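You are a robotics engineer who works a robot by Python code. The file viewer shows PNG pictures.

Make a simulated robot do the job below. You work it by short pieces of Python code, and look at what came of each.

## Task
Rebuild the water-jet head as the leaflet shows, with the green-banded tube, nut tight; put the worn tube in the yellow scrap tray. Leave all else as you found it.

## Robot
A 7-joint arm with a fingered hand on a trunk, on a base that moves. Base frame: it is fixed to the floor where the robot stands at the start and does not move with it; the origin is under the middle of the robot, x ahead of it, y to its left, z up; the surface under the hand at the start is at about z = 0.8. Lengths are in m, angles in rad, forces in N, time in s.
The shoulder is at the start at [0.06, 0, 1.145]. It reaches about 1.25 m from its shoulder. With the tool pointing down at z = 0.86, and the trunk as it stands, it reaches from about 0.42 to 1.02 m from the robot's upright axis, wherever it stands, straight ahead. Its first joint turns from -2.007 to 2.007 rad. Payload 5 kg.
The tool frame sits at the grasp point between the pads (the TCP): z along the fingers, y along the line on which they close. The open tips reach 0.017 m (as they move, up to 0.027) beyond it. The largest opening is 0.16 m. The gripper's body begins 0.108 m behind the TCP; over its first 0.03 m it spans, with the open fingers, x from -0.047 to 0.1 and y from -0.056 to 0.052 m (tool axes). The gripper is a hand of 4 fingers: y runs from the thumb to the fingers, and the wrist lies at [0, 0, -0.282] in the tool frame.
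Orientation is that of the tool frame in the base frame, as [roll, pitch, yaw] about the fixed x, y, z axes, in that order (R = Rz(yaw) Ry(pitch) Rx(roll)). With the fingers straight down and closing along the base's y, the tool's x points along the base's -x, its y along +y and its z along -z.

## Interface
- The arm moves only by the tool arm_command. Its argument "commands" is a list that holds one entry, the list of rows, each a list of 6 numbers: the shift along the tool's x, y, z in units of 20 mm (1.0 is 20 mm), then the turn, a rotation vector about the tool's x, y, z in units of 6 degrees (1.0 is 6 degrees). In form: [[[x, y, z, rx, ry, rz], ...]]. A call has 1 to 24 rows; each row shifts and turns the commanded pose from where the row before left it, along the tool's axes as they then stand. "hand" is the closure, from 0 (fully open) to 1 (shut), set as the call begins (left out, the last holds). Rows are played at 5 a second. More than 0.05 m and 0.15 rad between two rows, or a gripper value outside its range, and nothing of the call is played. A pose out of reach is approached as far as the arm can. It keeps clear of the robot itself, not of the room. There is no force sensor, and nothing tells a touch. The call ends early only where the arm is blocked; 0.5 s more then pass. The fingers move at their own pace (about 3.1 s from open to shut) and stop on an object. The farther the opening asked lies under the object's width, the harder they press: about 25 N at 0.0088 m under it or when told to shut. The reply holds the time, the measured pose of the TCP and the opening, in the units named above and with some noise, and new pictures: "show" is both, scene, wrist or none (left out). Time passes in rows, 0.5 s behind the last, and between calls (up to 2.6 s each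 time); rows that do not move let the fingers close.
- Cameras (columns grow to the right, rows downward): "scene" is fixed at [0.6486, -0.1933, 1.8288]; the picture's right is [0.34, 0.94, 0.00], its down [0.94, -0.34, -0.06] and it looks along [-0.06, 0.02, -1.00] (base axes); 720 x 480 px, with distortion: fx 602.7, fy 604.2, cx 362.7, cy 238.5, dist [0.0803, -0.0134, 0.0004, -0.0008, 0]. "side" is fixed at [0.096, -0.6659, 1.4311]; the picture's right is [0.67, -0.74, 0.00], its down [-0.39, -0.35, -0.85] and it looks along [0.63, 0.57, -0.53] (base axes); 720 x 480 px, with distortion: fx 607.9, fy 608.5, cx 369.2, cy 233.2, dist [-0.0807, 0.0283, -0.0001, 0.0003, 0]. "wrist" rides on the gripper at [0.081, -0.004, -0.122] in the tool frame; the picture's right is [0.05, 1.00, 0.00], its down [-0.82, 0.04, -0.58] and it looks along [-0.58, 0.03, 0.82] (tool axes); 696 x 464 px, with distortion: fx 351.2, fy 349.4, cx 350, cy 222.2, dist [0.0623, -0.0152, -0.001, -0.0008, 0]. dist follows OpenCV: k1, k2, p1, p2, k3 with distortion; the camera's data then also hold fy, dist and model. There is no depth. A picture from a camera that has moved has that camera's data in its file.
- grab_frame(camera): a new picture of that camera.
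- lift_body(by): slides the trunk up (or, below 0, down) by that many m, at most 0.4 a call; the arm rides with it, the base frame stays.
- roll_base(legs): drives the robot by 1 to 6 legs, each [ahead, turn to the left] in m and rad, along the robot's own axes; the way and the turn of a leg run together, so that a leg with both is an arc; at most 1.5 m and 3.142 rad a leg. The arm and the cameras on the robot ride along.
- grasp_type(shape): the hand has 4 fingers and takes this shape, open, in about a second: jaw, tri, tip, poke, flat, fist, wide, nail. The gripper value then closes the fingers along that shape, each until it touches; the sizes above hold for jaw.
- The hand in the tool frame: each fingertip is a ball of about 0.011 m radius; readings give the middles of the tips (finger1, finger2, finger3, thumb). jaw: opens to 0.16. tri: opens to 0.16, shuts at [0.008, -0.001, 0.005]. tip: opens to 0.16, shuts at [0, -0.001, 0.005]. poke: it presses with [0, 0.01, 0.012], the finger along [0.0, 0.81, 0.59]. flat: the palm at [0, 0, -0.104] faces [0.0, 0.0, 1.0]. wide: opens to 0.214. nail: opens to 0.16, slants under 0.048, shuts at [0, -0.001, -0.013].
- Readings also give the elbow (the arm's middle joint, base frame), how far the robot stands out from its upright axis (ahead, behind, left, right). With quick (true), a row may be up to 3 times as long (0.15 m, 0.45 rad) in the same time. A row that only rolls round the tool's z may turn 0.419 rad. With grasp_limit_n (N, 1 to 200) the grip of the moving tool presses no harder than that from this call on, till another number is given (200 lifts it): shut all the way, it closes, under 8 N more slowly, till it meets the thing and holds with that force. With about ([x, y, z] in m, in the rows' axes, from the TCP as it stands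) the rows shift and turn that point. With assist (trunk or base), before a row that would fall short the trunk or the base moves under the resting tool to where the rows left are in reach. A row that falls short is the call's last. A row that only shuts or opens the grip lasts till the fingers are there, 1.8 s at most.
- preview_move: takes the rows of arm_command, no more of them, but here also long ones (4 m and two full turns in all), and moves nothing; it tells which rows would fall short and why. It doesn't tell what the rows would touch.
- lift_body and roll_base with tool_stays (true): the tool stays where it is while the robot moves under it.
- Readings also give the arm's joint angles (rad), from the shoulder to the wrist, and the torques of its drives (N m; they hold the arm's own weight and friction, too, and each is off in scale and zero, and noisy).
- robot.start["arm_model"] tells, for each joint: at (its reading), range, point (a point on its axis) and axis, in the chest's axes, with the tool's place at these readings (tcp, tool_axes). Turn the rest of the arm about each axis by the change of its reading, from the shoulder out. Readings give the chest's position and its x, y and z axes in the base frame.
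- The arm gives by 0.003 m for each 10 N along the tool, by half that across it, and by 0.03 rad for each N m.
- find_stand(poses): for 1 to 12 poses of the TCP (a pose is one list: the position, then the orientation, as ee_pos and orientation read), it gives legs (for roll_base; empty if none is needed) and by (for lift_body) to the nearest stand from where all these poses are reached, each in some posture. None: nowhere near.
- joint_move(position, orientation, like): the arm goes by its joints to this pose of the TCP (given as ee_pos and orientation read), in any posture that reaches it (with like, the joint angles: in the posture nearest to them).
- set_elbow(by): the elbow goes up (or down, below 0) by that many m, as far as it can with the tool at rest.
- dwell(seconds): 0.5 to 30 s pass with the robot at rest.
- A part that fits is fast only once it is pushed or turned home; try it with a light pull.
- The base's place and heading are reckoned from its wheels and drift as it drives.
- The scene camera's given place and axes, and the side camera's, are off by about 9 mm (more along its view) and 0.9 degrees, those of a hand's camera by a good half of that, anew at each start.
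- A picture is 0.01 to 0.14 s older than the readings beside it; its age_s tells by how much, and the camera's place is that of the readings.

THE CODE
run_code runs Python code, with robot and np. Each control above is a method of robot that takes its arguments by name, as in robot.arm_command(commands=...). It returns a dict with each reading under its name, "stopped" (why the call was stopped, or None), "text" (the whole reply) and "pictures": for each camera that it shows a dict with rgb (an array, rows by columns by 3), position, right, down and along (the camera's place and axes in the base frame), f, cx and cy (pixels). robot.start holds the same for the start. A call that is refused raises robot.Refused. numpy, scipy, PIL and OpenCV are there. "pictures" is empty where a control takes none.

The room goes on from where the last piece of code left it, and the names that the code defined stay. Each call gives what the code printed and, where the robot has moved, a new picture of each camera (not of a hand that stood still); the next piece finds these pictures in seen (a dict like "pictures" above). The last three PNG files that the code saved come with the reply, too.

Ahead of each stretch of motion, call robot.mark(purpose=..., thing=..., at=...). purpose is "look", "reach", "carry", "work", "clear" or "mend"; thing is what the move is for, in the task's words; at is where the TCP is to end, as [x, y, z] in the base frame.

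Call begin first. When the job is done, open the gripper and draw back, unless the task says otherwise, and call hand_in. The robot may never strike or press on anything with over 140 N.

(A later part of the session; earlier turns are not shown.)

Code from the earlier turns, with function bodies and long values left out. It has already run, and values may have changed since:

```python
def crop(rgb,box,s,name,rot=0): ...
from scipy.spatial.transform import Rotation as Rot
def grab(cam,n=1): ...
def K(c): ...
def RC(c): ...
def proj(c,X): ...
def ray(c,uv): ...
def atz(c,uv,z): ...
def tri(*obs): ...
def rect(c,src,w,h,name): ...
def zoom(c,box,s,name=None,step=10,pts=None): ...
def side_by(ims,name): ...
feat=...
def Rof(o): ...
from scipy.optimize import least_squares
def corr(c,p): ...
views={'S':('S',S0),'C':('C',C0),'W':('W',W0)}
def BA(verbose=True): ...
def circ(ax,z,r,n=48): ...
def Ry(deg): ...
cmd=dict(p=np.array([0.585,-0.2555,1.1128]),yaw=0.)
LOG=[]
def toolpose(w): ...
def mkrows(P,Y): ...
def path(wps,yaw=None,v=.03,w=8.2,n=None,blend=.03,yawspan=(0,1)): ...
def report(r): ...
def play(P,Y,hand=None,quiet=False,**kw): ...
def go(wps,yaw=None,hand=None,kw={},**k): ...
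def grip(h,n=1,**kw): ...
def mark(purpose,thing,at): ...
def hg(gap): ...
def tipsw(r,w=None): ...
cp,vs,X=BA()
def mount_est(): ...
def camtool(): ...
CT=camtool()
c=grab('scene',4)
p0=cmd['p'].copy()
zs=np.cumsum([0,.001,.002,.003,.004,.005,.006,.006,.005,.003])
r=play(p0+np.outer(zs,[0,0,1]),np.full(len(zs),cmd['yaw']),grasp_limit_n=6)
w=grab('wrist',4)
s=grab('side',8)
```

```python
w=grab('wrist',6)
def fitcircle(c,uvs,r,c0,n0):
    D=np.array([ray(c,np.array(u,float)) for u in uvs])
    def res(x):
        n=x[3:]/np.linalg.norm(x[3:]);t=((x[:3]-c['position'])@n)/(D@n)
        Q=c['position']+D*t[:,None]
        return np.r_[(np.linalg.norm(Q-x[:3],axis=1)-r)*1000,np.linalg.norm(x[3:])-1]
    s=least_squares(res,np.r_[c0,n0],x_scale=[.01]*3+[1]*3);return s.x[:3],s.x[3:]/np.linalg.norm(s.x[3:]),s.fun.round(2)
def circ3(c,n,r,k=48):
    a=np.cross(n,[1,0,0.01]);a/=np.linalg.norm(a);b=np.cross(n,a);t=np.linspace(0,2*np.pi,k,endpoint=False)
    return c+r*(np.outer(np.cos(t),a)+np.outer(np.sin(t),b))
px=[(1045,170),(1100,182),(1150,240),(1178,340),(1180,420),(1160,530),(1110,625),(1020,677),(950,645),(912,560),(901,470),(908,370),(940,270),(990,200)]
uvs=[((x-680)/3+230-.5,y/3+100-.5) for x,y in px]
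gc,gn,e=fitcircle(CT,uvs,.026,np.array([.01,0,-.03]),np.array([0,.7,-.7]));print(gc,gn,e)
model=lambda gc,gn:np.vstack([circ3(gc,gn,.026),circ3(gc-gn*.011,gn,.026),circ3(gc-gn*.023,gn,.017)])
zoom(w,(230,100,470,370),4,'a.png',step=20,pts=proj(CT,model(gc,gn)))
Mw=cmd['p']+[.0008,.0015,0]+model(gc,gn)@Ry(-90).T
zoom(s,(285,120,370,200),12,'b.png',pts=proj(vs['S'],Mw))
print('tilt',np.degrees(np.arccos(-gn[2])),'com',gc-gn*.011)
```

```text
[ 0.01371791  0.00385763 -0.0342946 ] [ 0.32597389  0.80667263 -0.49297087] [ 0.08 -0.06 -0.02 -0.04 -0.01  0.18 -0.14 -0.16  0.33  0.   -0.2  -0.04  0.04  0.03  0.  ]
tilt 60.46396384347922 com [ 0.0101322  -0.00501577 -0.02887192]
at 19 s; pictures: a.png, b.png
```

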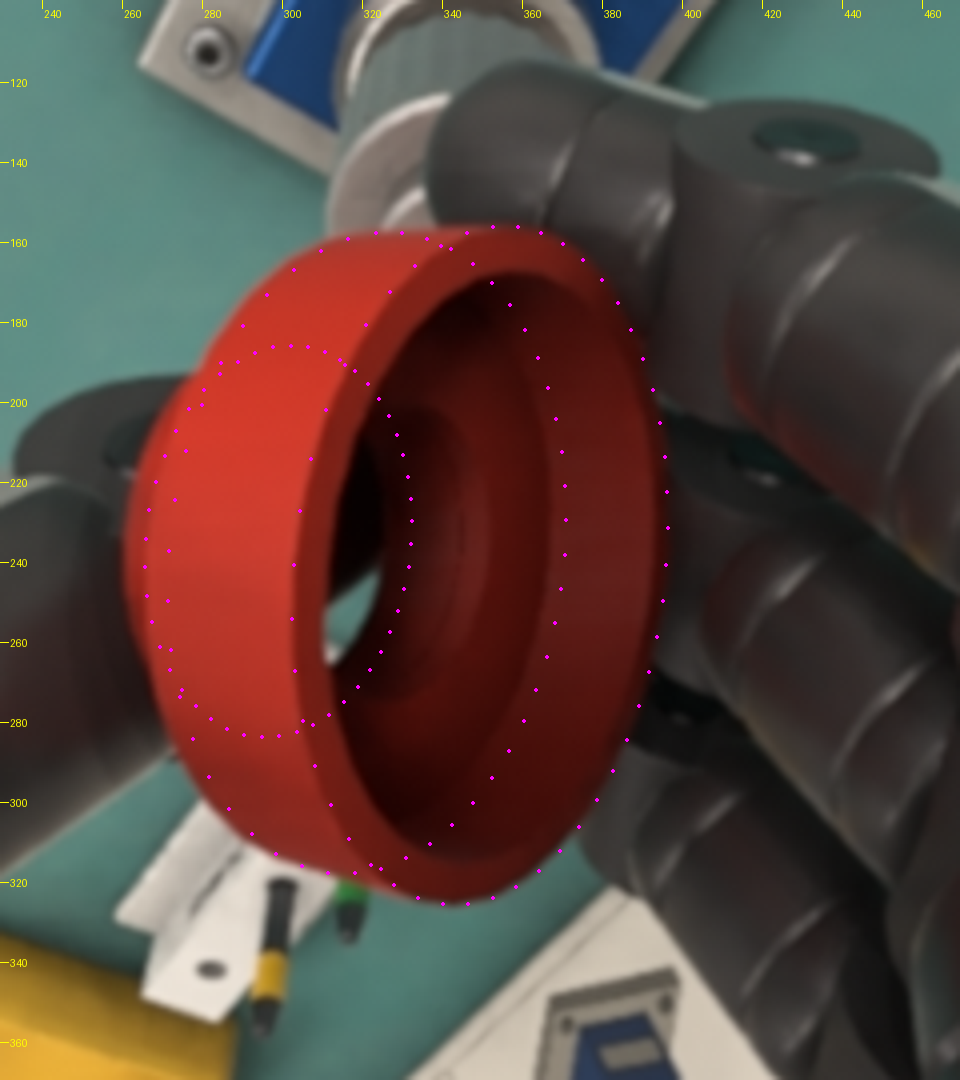

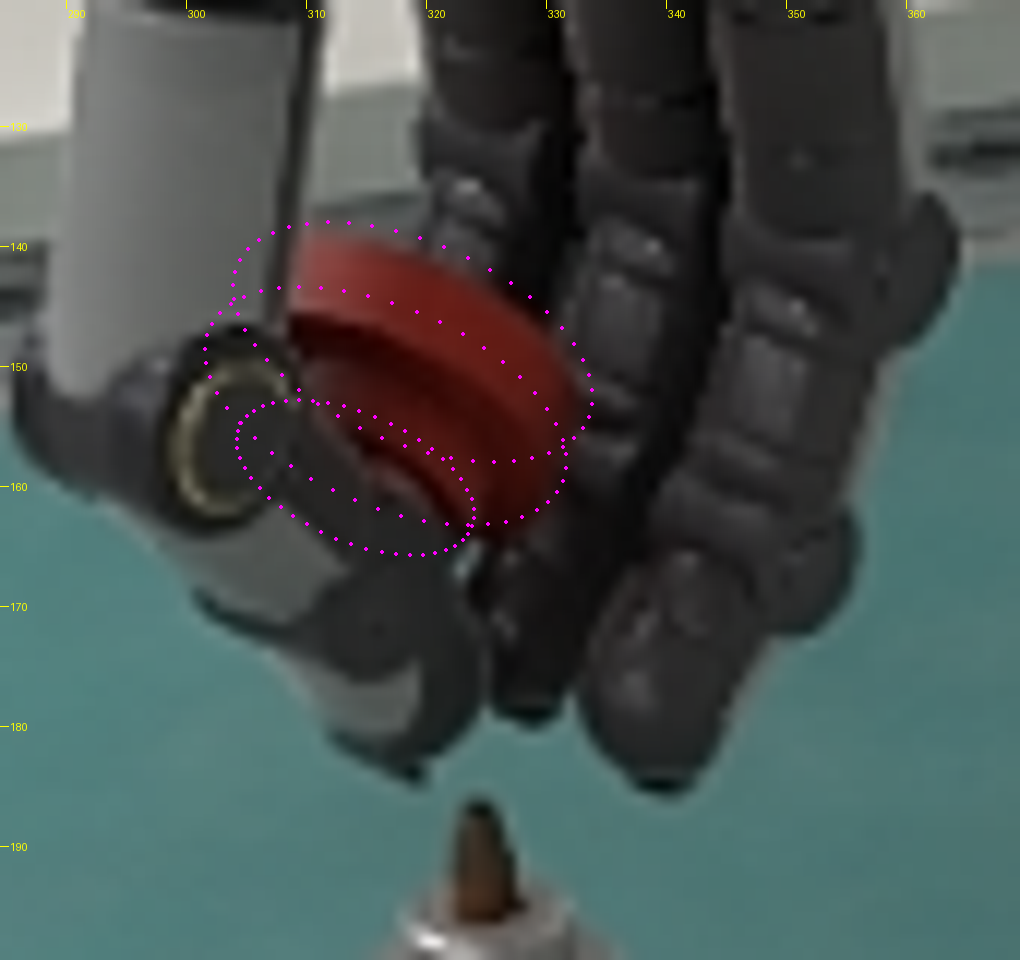

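```python
cmd['tilt']=np.zeros(3)
def Rc(y,t): return Ry(y)@Rot.from_rotvec(t).as_matrix()
def mkrows(P,Y,T=None):
    rows=[];p=cmd['p'];R_=Rc(cmd['yaw'],cmd['tilt'])
    if T is None:T=np.tile(cmd['tilt'],(len(P),1))
    for q,yy,tt in zip(P,Y,T):
        R2=Rc(yy,tt);d=R_.T@(np.array(q)-p);rv=Rot.from_matrix(R_.T@R2).as_rotvec()
        rows.append([*(d/.02),*(np.degrees(rv)/6)]);p=np.array(q);R_=R2
    return [[0. if abs(v)<1e-9 else float(v) for v in r] for r in rows]
def report(r):
    w=grab('wrist');p,Rt=toolpose(w)
    rv=Rot.from_matrix(Rt@Rc(cmd['yaw'],cmd['tilt']).T).as_rotvec()
    rv2=Rot.from_matrix(Rof(r['orientation'])@Rc(cmd['yaw'],cmd['tilt']).T).as_rotvec()
    LOG.append(dict(cp=cmd['p'].copy(),cy=cmd['yaw'],ct=cmd['tilt'].copy(),r={k:v for k,v in r.items() if k not in('pictures',)},cam={k:v for k,v in w.items() if k!='rgb'}))
    print('t',r['t'],'stop',r['stopped'],'cmd',cmd['p'].round(4),round(cmd['yaw'],1),'err mm ee',((np.array(r['ee_pos'])-cmd['p'])*1000).round(1),'cam',((p-cmd['p'])*1000).round(1),'rot deg',np.degrees((rv+rv2)/2).round(2),'gap',r['finger_gap'])
    print('   q',r['joint angles'],'tq',r['joint torques'],'tips',r['fingertips'])
def play(P,Y,hand=None,quiet=False,T=None,**kw):
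    if T is None:T=np.tile(cmd['tilt'],(len(P),1))
    for i in range(0,len(P),24):
        rows=mkrows(P[i:i+24],Y[i:i+24],T[i:i+24])
        a=dict(commands=[rows],**kw)
        if hand is not None:a['hand']=float(hand)
        r=robot.arm_command(**a)
        cmd['p']=np.array(P[i:i+24][-1]);cmd['yaw']=float(Y[i:i+24][-1]);cmd['tilt']=np.array(T[i:i+24][-1])
        if r['stopped']: print('STOPPED',r['text']);break
    if not quiet: report(r)
    return r
g=np.array([-.14,-.23,0]);g[2]=np.sqrt(1-g@g)
axv=np.cross(g,[0,0,1]);tilt=axv/np.linalg.norm(axv)*np.arccos(g[2])
print(tilt,Rc(-131,tilt).T@[0,0,-1])
GP=np.array([.79,.13])
mark('carry','red guard',[*GP,.821])
P,Y=path([[.725,.035,1.012],[*GP,.975],[*GP,.832]],yaw=-131,v=.019,blend=.06)
T=np.outer(np.clip(np.arange(1,len(P)+1)/10,0,1),tilt)
print(len(P),robot.preview_move(commands=[mkrows(P,Y,T)])['text'])
r=play(P,Y,T=T)
w=grab('wrist',4);s=grab('side',8)
u=proj(vs['S'],cmd['p'])
side_by([zoom(s,(u[0]-50,u[1]-65,u[0]+50,u[1]+35),8),zoom(w,(230,100,470,370),3,step=20)],'a.png')
```

```text
[-0.23287395  0.14174936  0.        ] [-0.14       -0.23        0.96306801]
18 every row is in reach
fingertips at the last pose, as now bent (base frame): [[0.814, 0.15, 0.833], [0.797, 0.125, 0.828], [0.776, 0.104, 0.825], [0.781, 0.139, 0.826]]
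t 22.9 stop None cmd [0.79  0.13  0.832] -131.0 err mm ee [0.4 1.6 0.5] cam [-0.6  1.3 -0.7] rot deg [ 0.07 -0.01  0.12] gap 0.0002
   q [-0.316, 0.791, -0.134, 1.78, -0.031, 0.325, 0.974] tq [3.03, -42.21, -0.57, -8.33, -0.13, -0.87, -0.17] tips [[0.0298, 0.0017, 0.0064], [0.0007, 0.0079, 0.0059], [-0.0296, 0.0004, 0.0047], [-0.0007, -0.0123, 0.003]]
at 23 s; pictures: scene, wrist, side, a.png
```

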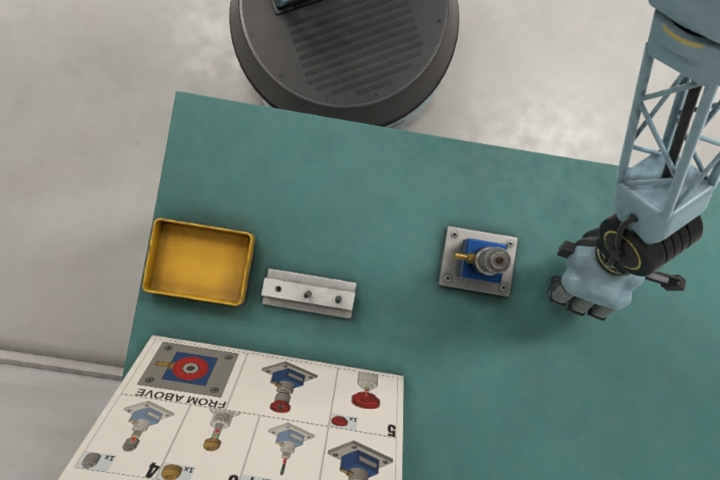

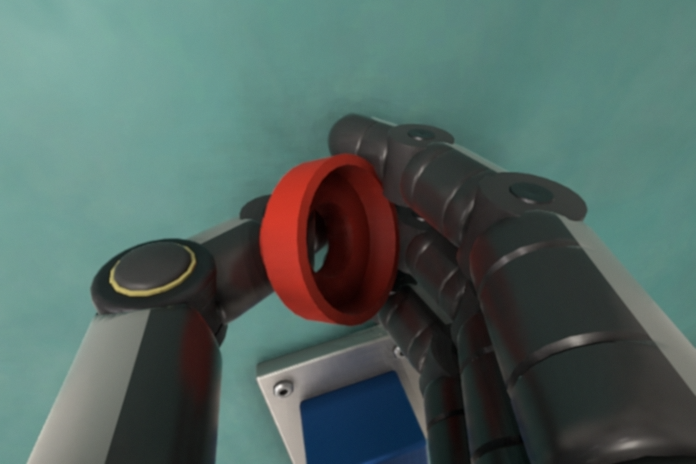

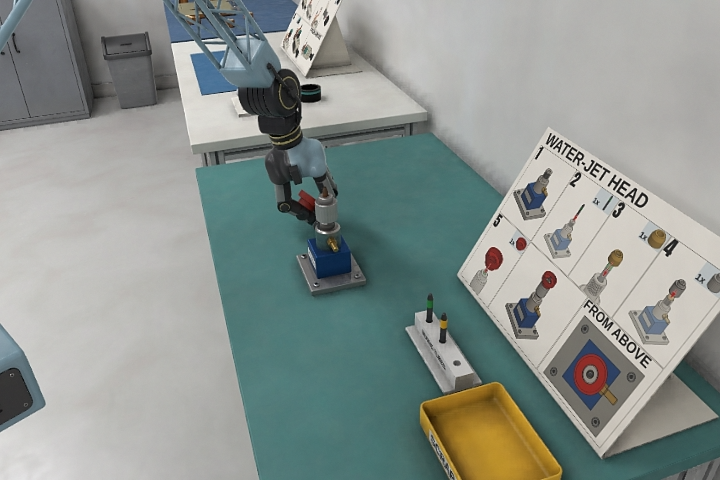

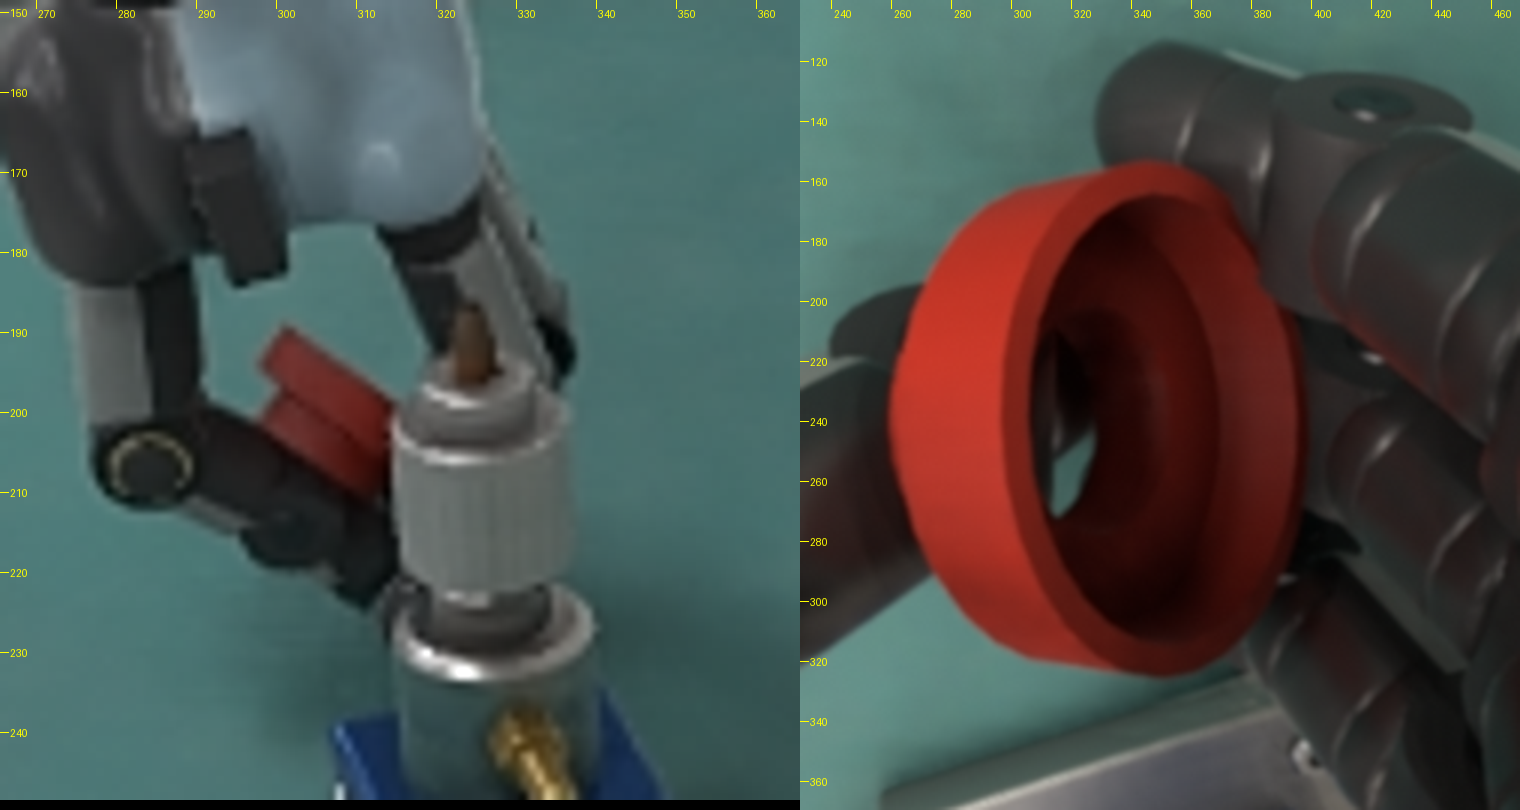

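```python
r=go([[*GP,.822]],v=.005)
p0=cmd['p'].copy()
zs=np.linspace(.001,.008,8)
r=play(p0+np.outer(zs,[0,0,1]),np.full(len(zs),cmd['yaw']),hand=hg(.08))
w=grab('wrist',4);s=grab('side',8)
u=proj(vs['S'],cmd['p'])
side_by([zoom(s,(u[0]-50,u[1]-65,u[0]+50,u[1]+35),8),zoom(w,(230,70,470,340),3,step=20)],'a.png')
```

```text
t 23.9 stop None cmd [0.79  0.13  0.822] -131.0 err mm ee [0.1 1.3 1.4] cam [-0.2  3.4  1.1] rot deg [ 0.03 -0.03  0.14] gap 0.0002
   q [-0.318, 0.805, -0.134, 1.778, -0.03, 0.311, 0.976] tq [2.2, -43.39, -0.64, -8.45, -0.01, -0.84, -0.12] tips [[0.0298, 0.0017, 0.0064], [-0.0001, 0.0079, 0.008], [-0.0301, -0.0003, 0.0059], [0.0001, -0.0113, 0.004]]
t 25.9 stop None cmd [0.79 0.13 0.83] -131.0 err mm ee [-1.4  2.8  2.8] cam [-0.7  2.6  1.6] rot deg [0.42 0.46 0.27] gap 0.0861
   q [-0.304, 0.791, -0.12, 1.775, -0.026, 0.335, 0.963] tq [3.37, -39.14, -0.65, -7.1, -0.44, -0.96, -0.22] tips [[0.0295, 0.0511, 0.0072], [0.0001, 0.0513, 0.0065], [-0.0304, 0.05, 0.0075], [0.0006, -0.0592, 0.004]]
at 27 s; pictures: scene, wrist, side, a.png
```

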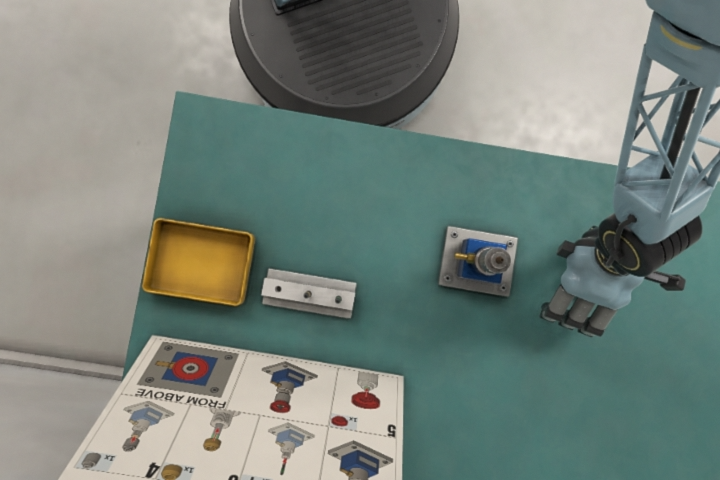

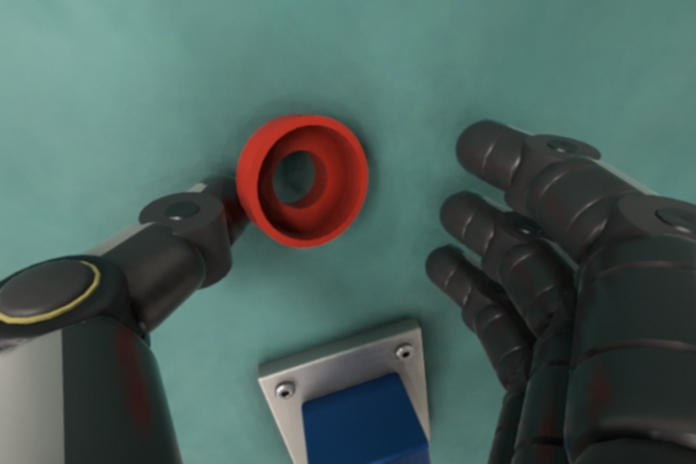

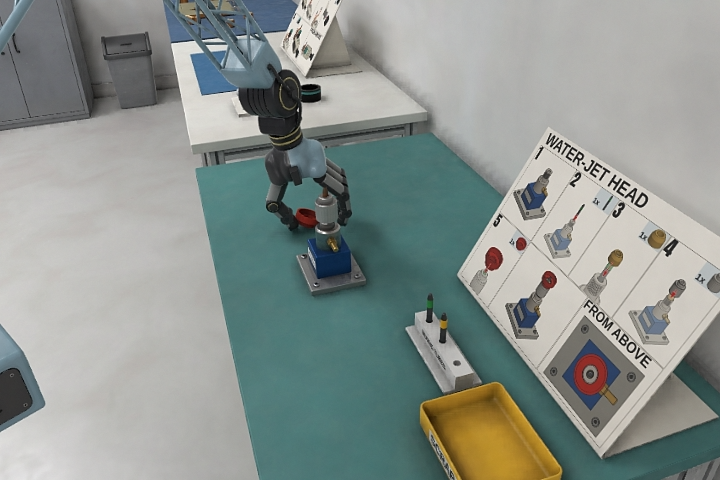

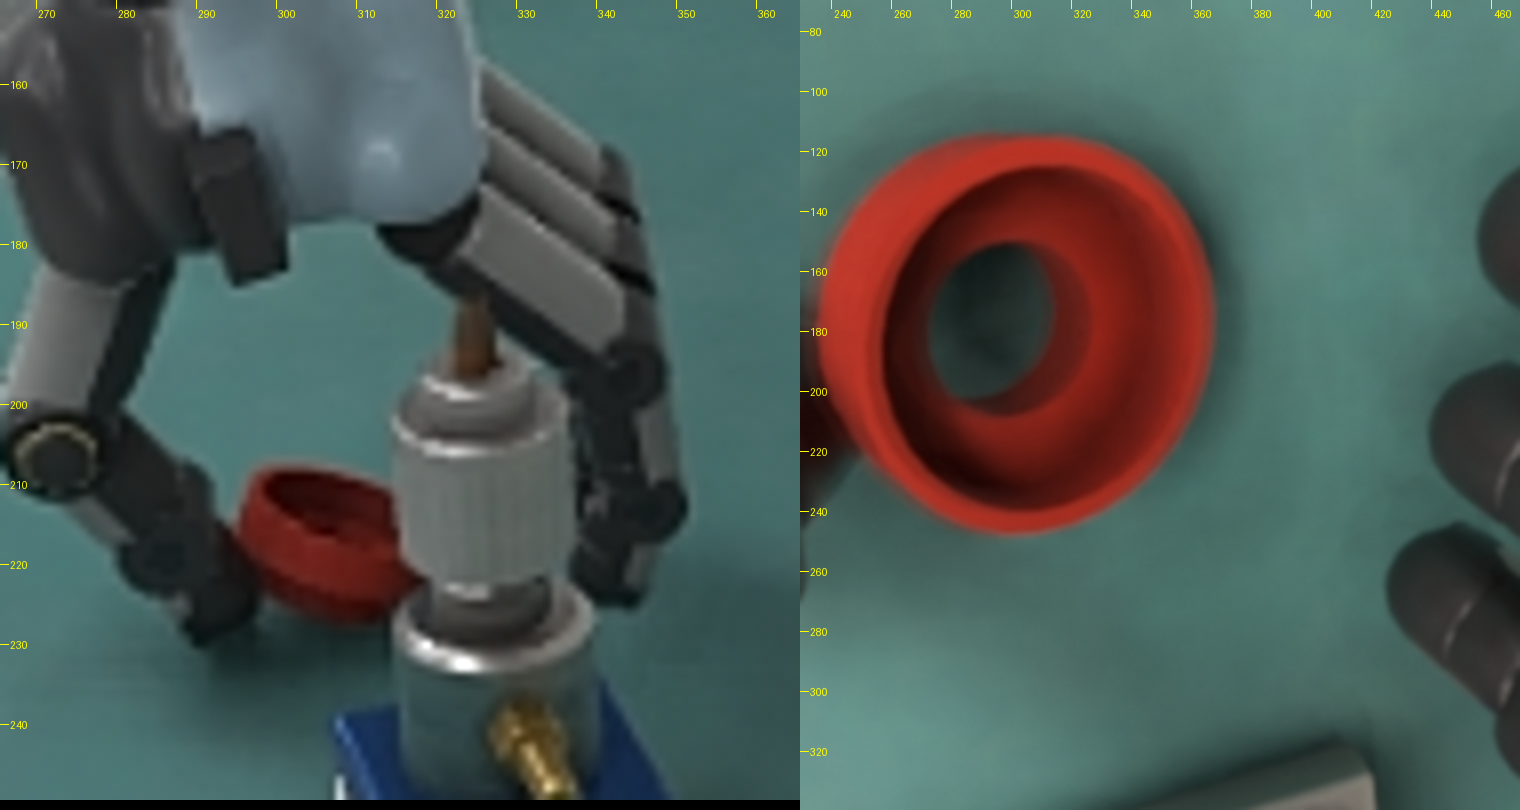

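```python
mark('clear','red guard',[.775,.143,.90])
p0=cmd['p'].copy();side=np.array([-.755,.656,0])
P1=np.array([p0+side*a+[0,0,b] for a,b in [(.002,.002),(.006,.003),(.011,.004),(.016,.006),(.019,.012),(.02,.025),(.02,.045),(.02,.07)]])
T1=np.outer([1,1,1,1,1,.9,.7,.45],cmd['tilt'])
Y1=np.full(len(P1),cmd['yaw'])
save=dict(cmd);cmd['p']=P1[-1]
P2,Y2=path([[.765,.125,1.03],[.6997,-.001,1.015]],yaw=-247,v=.03,blend=.07,w=7.9)
cmd.update(save)
T2=np.outer(np.clip(.45-.12*np.arange(1,len(P2)+1),0,1),cmd['tilt'])
print(len(P2),P2.round(3))
r=play(P1,Y1,T=T1,quiet=True)
mark('reach','nut',[.6997,-.001,.939])
r=play(P2,Y2,T=T2)
W2=grab('wrist',6);S2=grab('side',8);C2=grab('scene',4)
```

```text
17 [[ 0.774  0.142  0.905]
 [ 0.774  0.141  0.916]
 [ 0.772  0.139  0.933]
 [ 0.771  0.136  0.949]
 [ 0.77   0.134  0.966]
 [ 0.768  0.13   0.982]
 [ 0.765  0.124  0.997]
 [ 0.76   0.114  1.01 ]
 [ 0.753  0.102  1.018]
 [ 0.746  0.087  1.022]
 [ 0.738  0.073  1.023]
 [ 0.73   0.058  1.022]
 [ 0.723  0.043  1.02 ]
 [ 0.715  0.028  1.019]
 [ 0.707  0.014  1.017]
 [ 0.702  0.004  1.016]
 [ 0.7   -0.001  1.015]]
t 32.5 stop None cmd [ 0.6997 -0.001   1.015 ] -247.0 err mm ee [-1.5  1.8  0.4] cam [0.1 0.8 0.1] rot deg [-0.06 -0.27  0.22] gap 0.0798
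   q [-0.429, 0.531, -0.562, 1.827, 0.36, 0.881, 2.435] tq [2.93, -33.55, -2.68, -9.75, -0.15, -0.2, -0.16] tips [[0.0295, 0.0511, 0.0072], [0.0001, 0.0513, 0.0065], [-0.0304, 0.05, 0.0075], [-0.0003, -0.0519, 0.0038]]
at 32 s; pictures: scene, wrist, side
```

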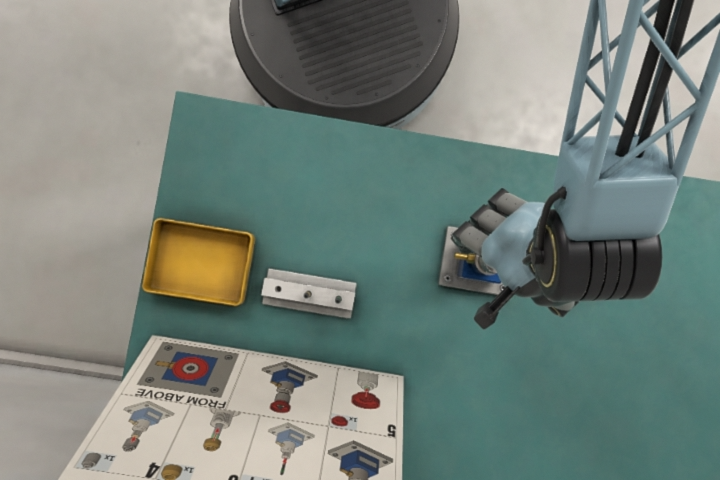

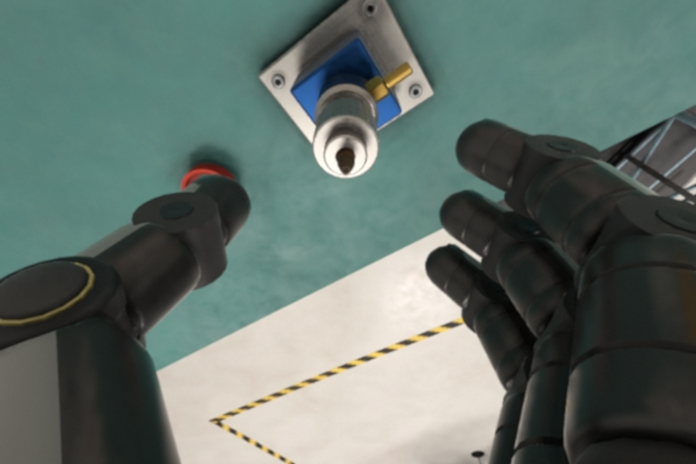

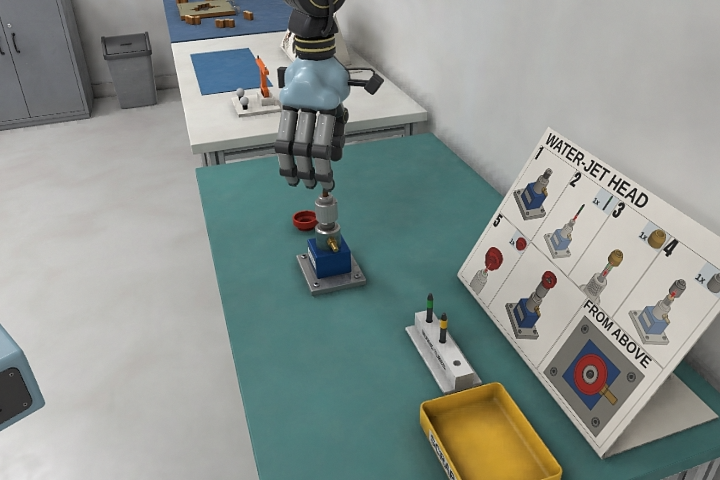

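```python
Wc=corr(W2,cp['W'])
zoom(W2,(250,0,445,190),7,'a.png',pts=proj(Wc,[X[k] for k in ['sA','sB','sC','sD','pA','pB','pC','pD','wtip']]))
zoom(S2,(285,175,350,240),14,'b.png')
```

```text
at 32 s; pictures: a.png, b.png
```

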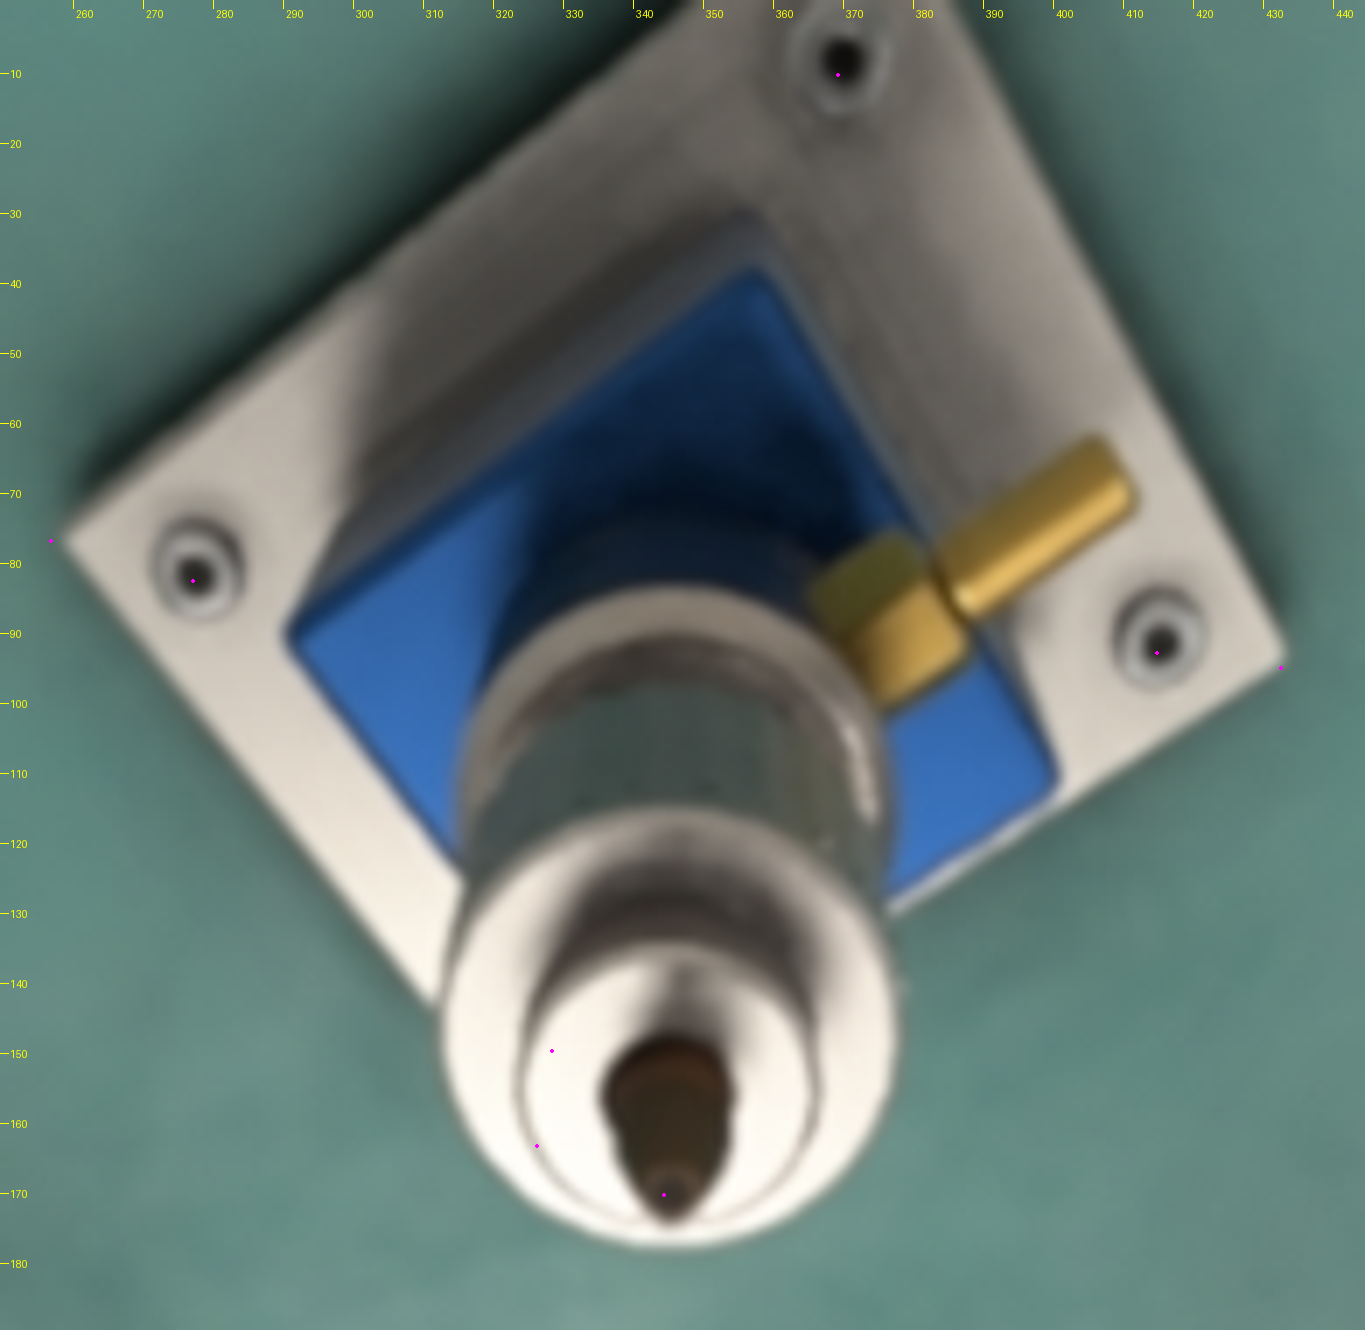

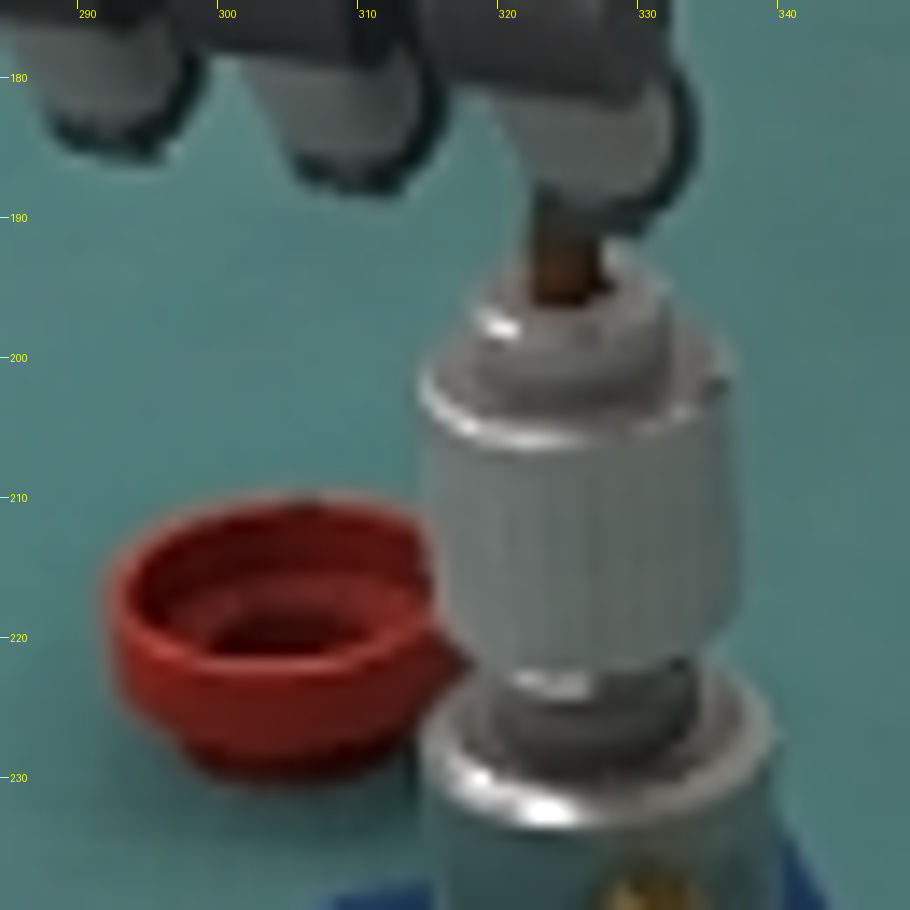

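```python
views['W2']=('W',W2)
for k,uv in dict(sB=(370,8.1),sD=(277.4,81.7),sA=(415.3,91.6),pD=(257.8,76.8),pA=(433.6,93),wtip=(345.3,170.2)).items(): feat[k]['W2']=uv
cp,vs,X=BA()
Ps,Rs=mount_est();print(Ps.mean(0),Ps.std(0))
MOUNT_P=Ps.mean(0);MOUNT_R=Rot.from_matrix(np.array(Rs)).mean().as_matrix()
CT=camtool();print(CT['position'],CT['along'])
print('centre of screws',np.mean([X[k] for k in ['sA','sB','sC','sD']],0),'plate',np.mean([X[k] for k in ['pA','pB','pC','pD']],0))
for nm,c in [('W1',vs['W1']),('W2',vs['W2'])]:
    Rt=RC(c).T@RC(CT);p=c['position']-Rt@CT['position'];print(nm,p,np.degrees(Rot.from_matrix(Rt@Ry(-90 if nm=='W1' else -247).T).as_rotvec()), Rt.T@(X['wtip']-p))
E=np.array([(np.array(L['r']['ee_pos'])+toolpose(L['cam'])[0])/2-L['cp'] for L in LOG]);print((E*1000).round(1))
```

```text
cost 29.812057061922378 200
S [ 0.0014  0.0029 -0.0124 -0.0042  0.0121 -0.0099]
C [-0.0032 -0.0041  0.0075  0.0139 -0.0093  0.0051]
W [ 0.0002 -0.0016  0.0018  0.0011 -0.011   0.0057]
sA [ 0.6446 -0.023   0.8156] [0.4 0.4 1.3] {'S': [-0.1, -0.2], 'C': [0.1, -0.0], 'W': [-0.3, -0.0], 'W1': [0.1, -0.1], 'W2': [0.1, 0.0]}
sB [ 0.7096 -0.0588  0.8156] [0.5 0.4 1.3] {'S': [-0.0, 0.1], 'C': [-0.1, 0.3], 'W': [-0.3, -0.0], 'W2': [-0.0, 0.2]}
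sC [0.6899 0.0593 0.8155] [0.7 0.7 1.3] {'S': [0.0, -0.4], 'C': [-0.0, 0.1], 'W1': [-0.4, 0.1]}
pA [ 0.6281 -0.0281  0.8111] [0.5 0.4 1.3] {'S': [-0.5, 0.2], 'C': [-0.0, 0.1], 'W': [-0.1, 0.6], 'W1': [-0.1, 0.6], 'W2': [-0.0, 0.5]}
pB [ 0.715  -0.0758  0.8111] [0.7 0.7 1.3] {'S': [0.3, 0.5], 'C': [0.0, 0.2], 'W': [0.3, -0.0]}
pC [0.685  0.0754 0.8111] [0.9 1.  1.3] {'S': [0.1, -0.0], 'C': [0.0, -0.1]}
hole [ 0.6327 -0.3282  0.831 ] [0.8 0.9 1.4] {'S': [-0.1, -0.2], 'C': [0.0, -0.1], 'W': [-0.0, -0.1], 'W1': [0.2, 0.2]}
gtip [ 0.6809 -0.2406  0.8819] [0.7 0.7 1.3] {'S': [-0.2, 0.6], 'C': [-0.6, -0.5], 'W': [0.3, 0.8], 'W1': [0.1, 0.1]}
rb [ 0.6673 -0.2043  0.8037] [0.7 0.7 1.5] {'S': [-0.1, -0.1], 'C': [0.1, 0.1], 'W': [0.0, -0.5], 'W1': [0.4, 0.2]}
rt1 [ 0.6811 -0.2119  0.8309] [0.7 0.7 1.4] {'S': [-0.3, -0.3], 'C': [0.0, 0.7], 'W': [-0.1, 0.0], 'W1': [-0.5, 0.1]}
rt2 [ 0.6328 -0.3574  0.831 ] [0.9 0.9 1.5] {'S': [0.3, -0.1], 'C': [0.1, -0.1], 'W': [-0.2, 0.1], 'W1': [-0.2, -0.4]}
rt3 [ 0.6087 -0.3435  0.8311] [0.9 0.9 1.4] {'S': [0.4, 0.1], 'W': [0.3, -0.7], 'W1': [0.4, 0.0], 'C': [0.2, 0.1]}
rt4 [ 0.7057 -0.2255  0.831 ] [0.7 0.7 1.4] {'C': [0.1, -0.2], 'W': [0.1, -0.5], 'W1': [0.5, 0.3]}
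wtip [0.7    0.0003 0.9741] [0.3 0.4 0.9] {'S': [0.4, -0.3], 'C': [0.2, -0.4], 'W1': [0.0, -0.1], 'W2': [-0.0, -0.1]}
rim [0.7001 0.0004 0.9699] [0.4 0.4 1.2] {'S': [0.1, -0.1], 'C': [-0.4, -0.3]}
sD [0.7549 0.0235 0.8156] [0.5 0.5 1.3] {'C': [0.0, 0.1], 'W1': [0.0, -0.1], 'W2': [0.1, -0.1]}
pD [0.7718 0.0287 0.8111] [0.6 0.5 1.3] {'C': [0.2, 0.0], 'W1': [-0.4, -0.3], 'W2': [-0.2, -0.5]}
[ 0.08141625 -0.00404473 -0.12147504] [0.00074301 0.00101825 0.00063238]
[ 0.08169211 -0.00388021 -0.11911862] [-0.57712455  0.0402094   0.81566566]
centre of screws [0.69975039 0.00024409 0.81559809] plate [0.6999643  0.00003364 0.8110866 ]
W1 [ 0.70148972 -0.000911    1.01521514] [-0.20623033  0.14121295 -0.10197564] [ 0.00134762 -0.00134093  0.04106443]
W2 [0.69946409 0.00041053 1.01577597] [-0.01311037 -0.20068002  0.28088967] [ 0.00027499 -0.00036061  0.04162824]
[[ 1.6  0.8  0.3]
 [ 1.   0.3 -0.3]
 [ 0.1  0.5  0.4]
 [-0.5  1.7  0.3]
 [ 0.5  1.8  0.9]
 [ 0.5  1.7  0.8]
 [ 2.1  0.9 -2.2]
 [ 0.3  0.8  1.4]
 [ 1.   1.3  0.2]
 [-0.4  1.2  0.2]
 [-0.3  2.1  1.5]
 [-1.3  2.4  2.5]
 [-0.9  1.6  0.6]]
at 32 s; pictures: none, as the robot has not moved
```

```python
AXC=np.array([.6998,-.0011])
r=robot.grasp_type(shape='tip');print(r['fingertips'])
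P,Y=path([[*AXC,.938]],yaw=-262,n=10)
r=play(P,Y,hand=hg(.052),grasp_limit_n=200)
w=grab('wrist',4)
r=grip(1.0,n=4)
Wn=grab('wrist',6);Sn=grab('side',8)
side_by([zoom(Sn,(275,150,375,250),8),zoom(Wn,(230,70,470,340),3,step=20)],'a.png')
```

```text
[[0.0303, 0.1217, -0.0121], [0.0006, 0.0898, 0.006], [-0.0306, 0.1191, -0.0103], [0.0005, -0.0872, 0.0059]]
t 35.9 stop None cmd [ 0.6998 -0.0011  0.938 ] -262.0 err mm ee [ 0.  -0.5  1. ] cam [0.7 1.3 1.2] rot deg [-0.08 -0.01  0.09] gap 0.0526
   q [-0.433, 0.646, -0.571, 1.859, 0.48, 0.777, 2.604] tq [2.59, -36.27, -3.52, -8.12, -0.03, -0.12, -0.17] tips [[0.0297, 0.1252, -0.0153], [0.0002, 0.0333, 0.0058], [-0.0297, 0.1199, -0.0122], [0.0001, -0.0423, 0.0034]]
t 38.2 stop None cmd [ 0.6998 -0.0011  0.938 ] -262.0 err mm ee [-0.6  1.1 -0.8] cam [-0.4  0.7  0. ] rot deg [-0.24  0.1   0.21] gap 0.0318
   q [-0.433, 0.648, -0.571, 1.861, 0.478, 0.777, 2.604] tq [2.74, -37.38, -4.26, -9.01, 0.1, -0.33, -0.16] tips [[0.0293, 0.0994, 0.0026], [0.0, 0.0249, 0.006], [-0.0299, 0.1002, 0.0018], [-0.0006, -0.0287, 0.0043]]
at 38 s; pictures: scene, wrist, side, a.png
```

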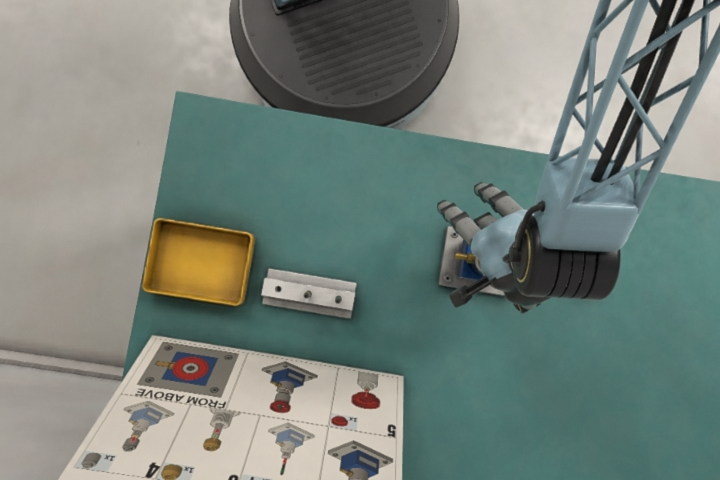

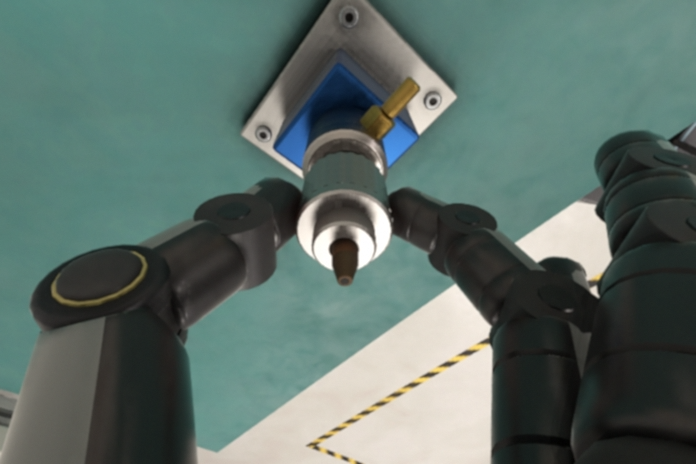

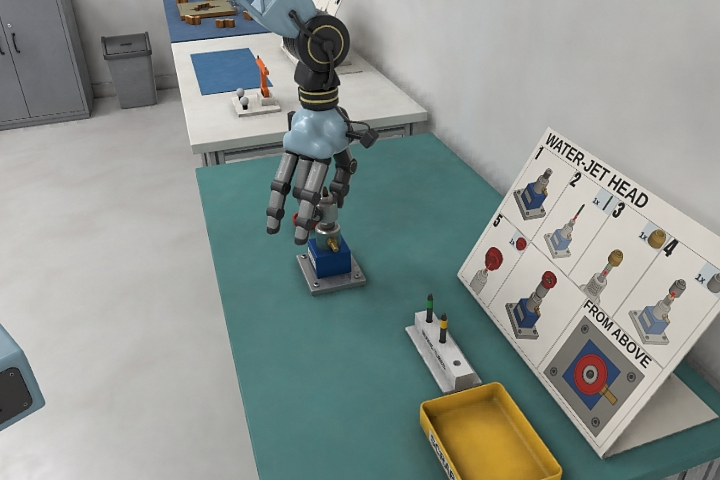

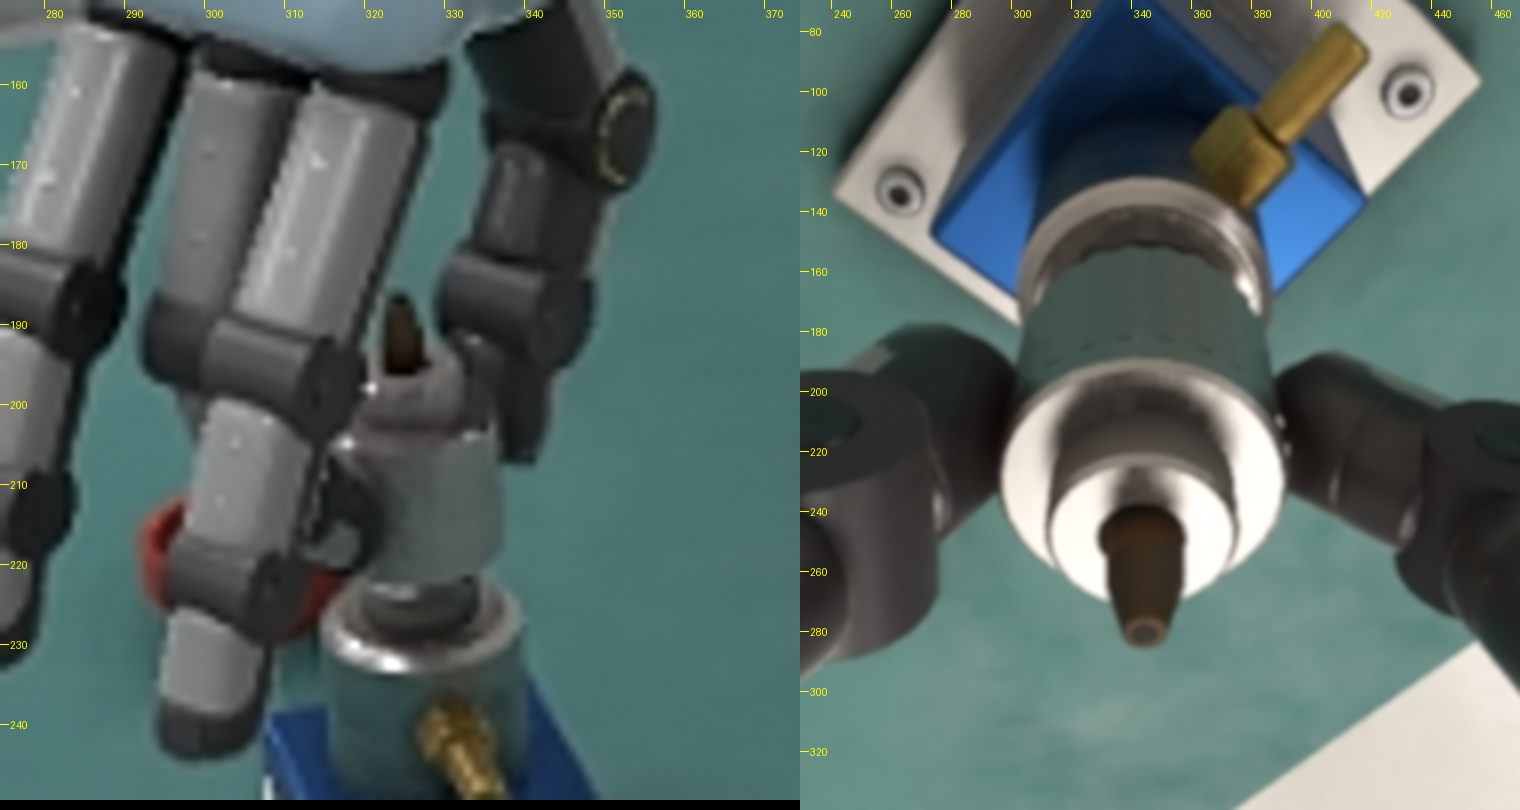

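```python
mark('work','nut',cmd['p'])
Y=cmd['yaw']+np.cumsum([3,4,5,6,6,6])
r=play(np.tile(cmd['p'],(len(Y),1)),Y)
w=grab('wrist',6)
side_by([zoom(Wn,(285,120,405,295),6),zoom(w,(285,120,405,295),6)],'a.png')
```

```text
t 39.8 stop None cmd [ 0.6998 -0.0011  0.938 ] -232.0 err mm ee [-0.4  1.  -0.8] cam [-0.2  0.8  0.3] rot deg [-0.37 -0.02  0.03] gap 0.0318
   q [-0.346, 0.618, -0.45, 1.861, 0.37, 0.747, 2.173] tq [1.88, -37.05, -1.51, -7.29, -0.1, 0.62, -0.11] tips [[0.03, 0.0947, 0.0049], [0.0, 0.0249, 0.006], [-0.0294, 0.0955, 0.0028], [-0.0006, -0.0287, 0.0043]]
at 40 s; pictures: scene, wrist, side, a.png
```

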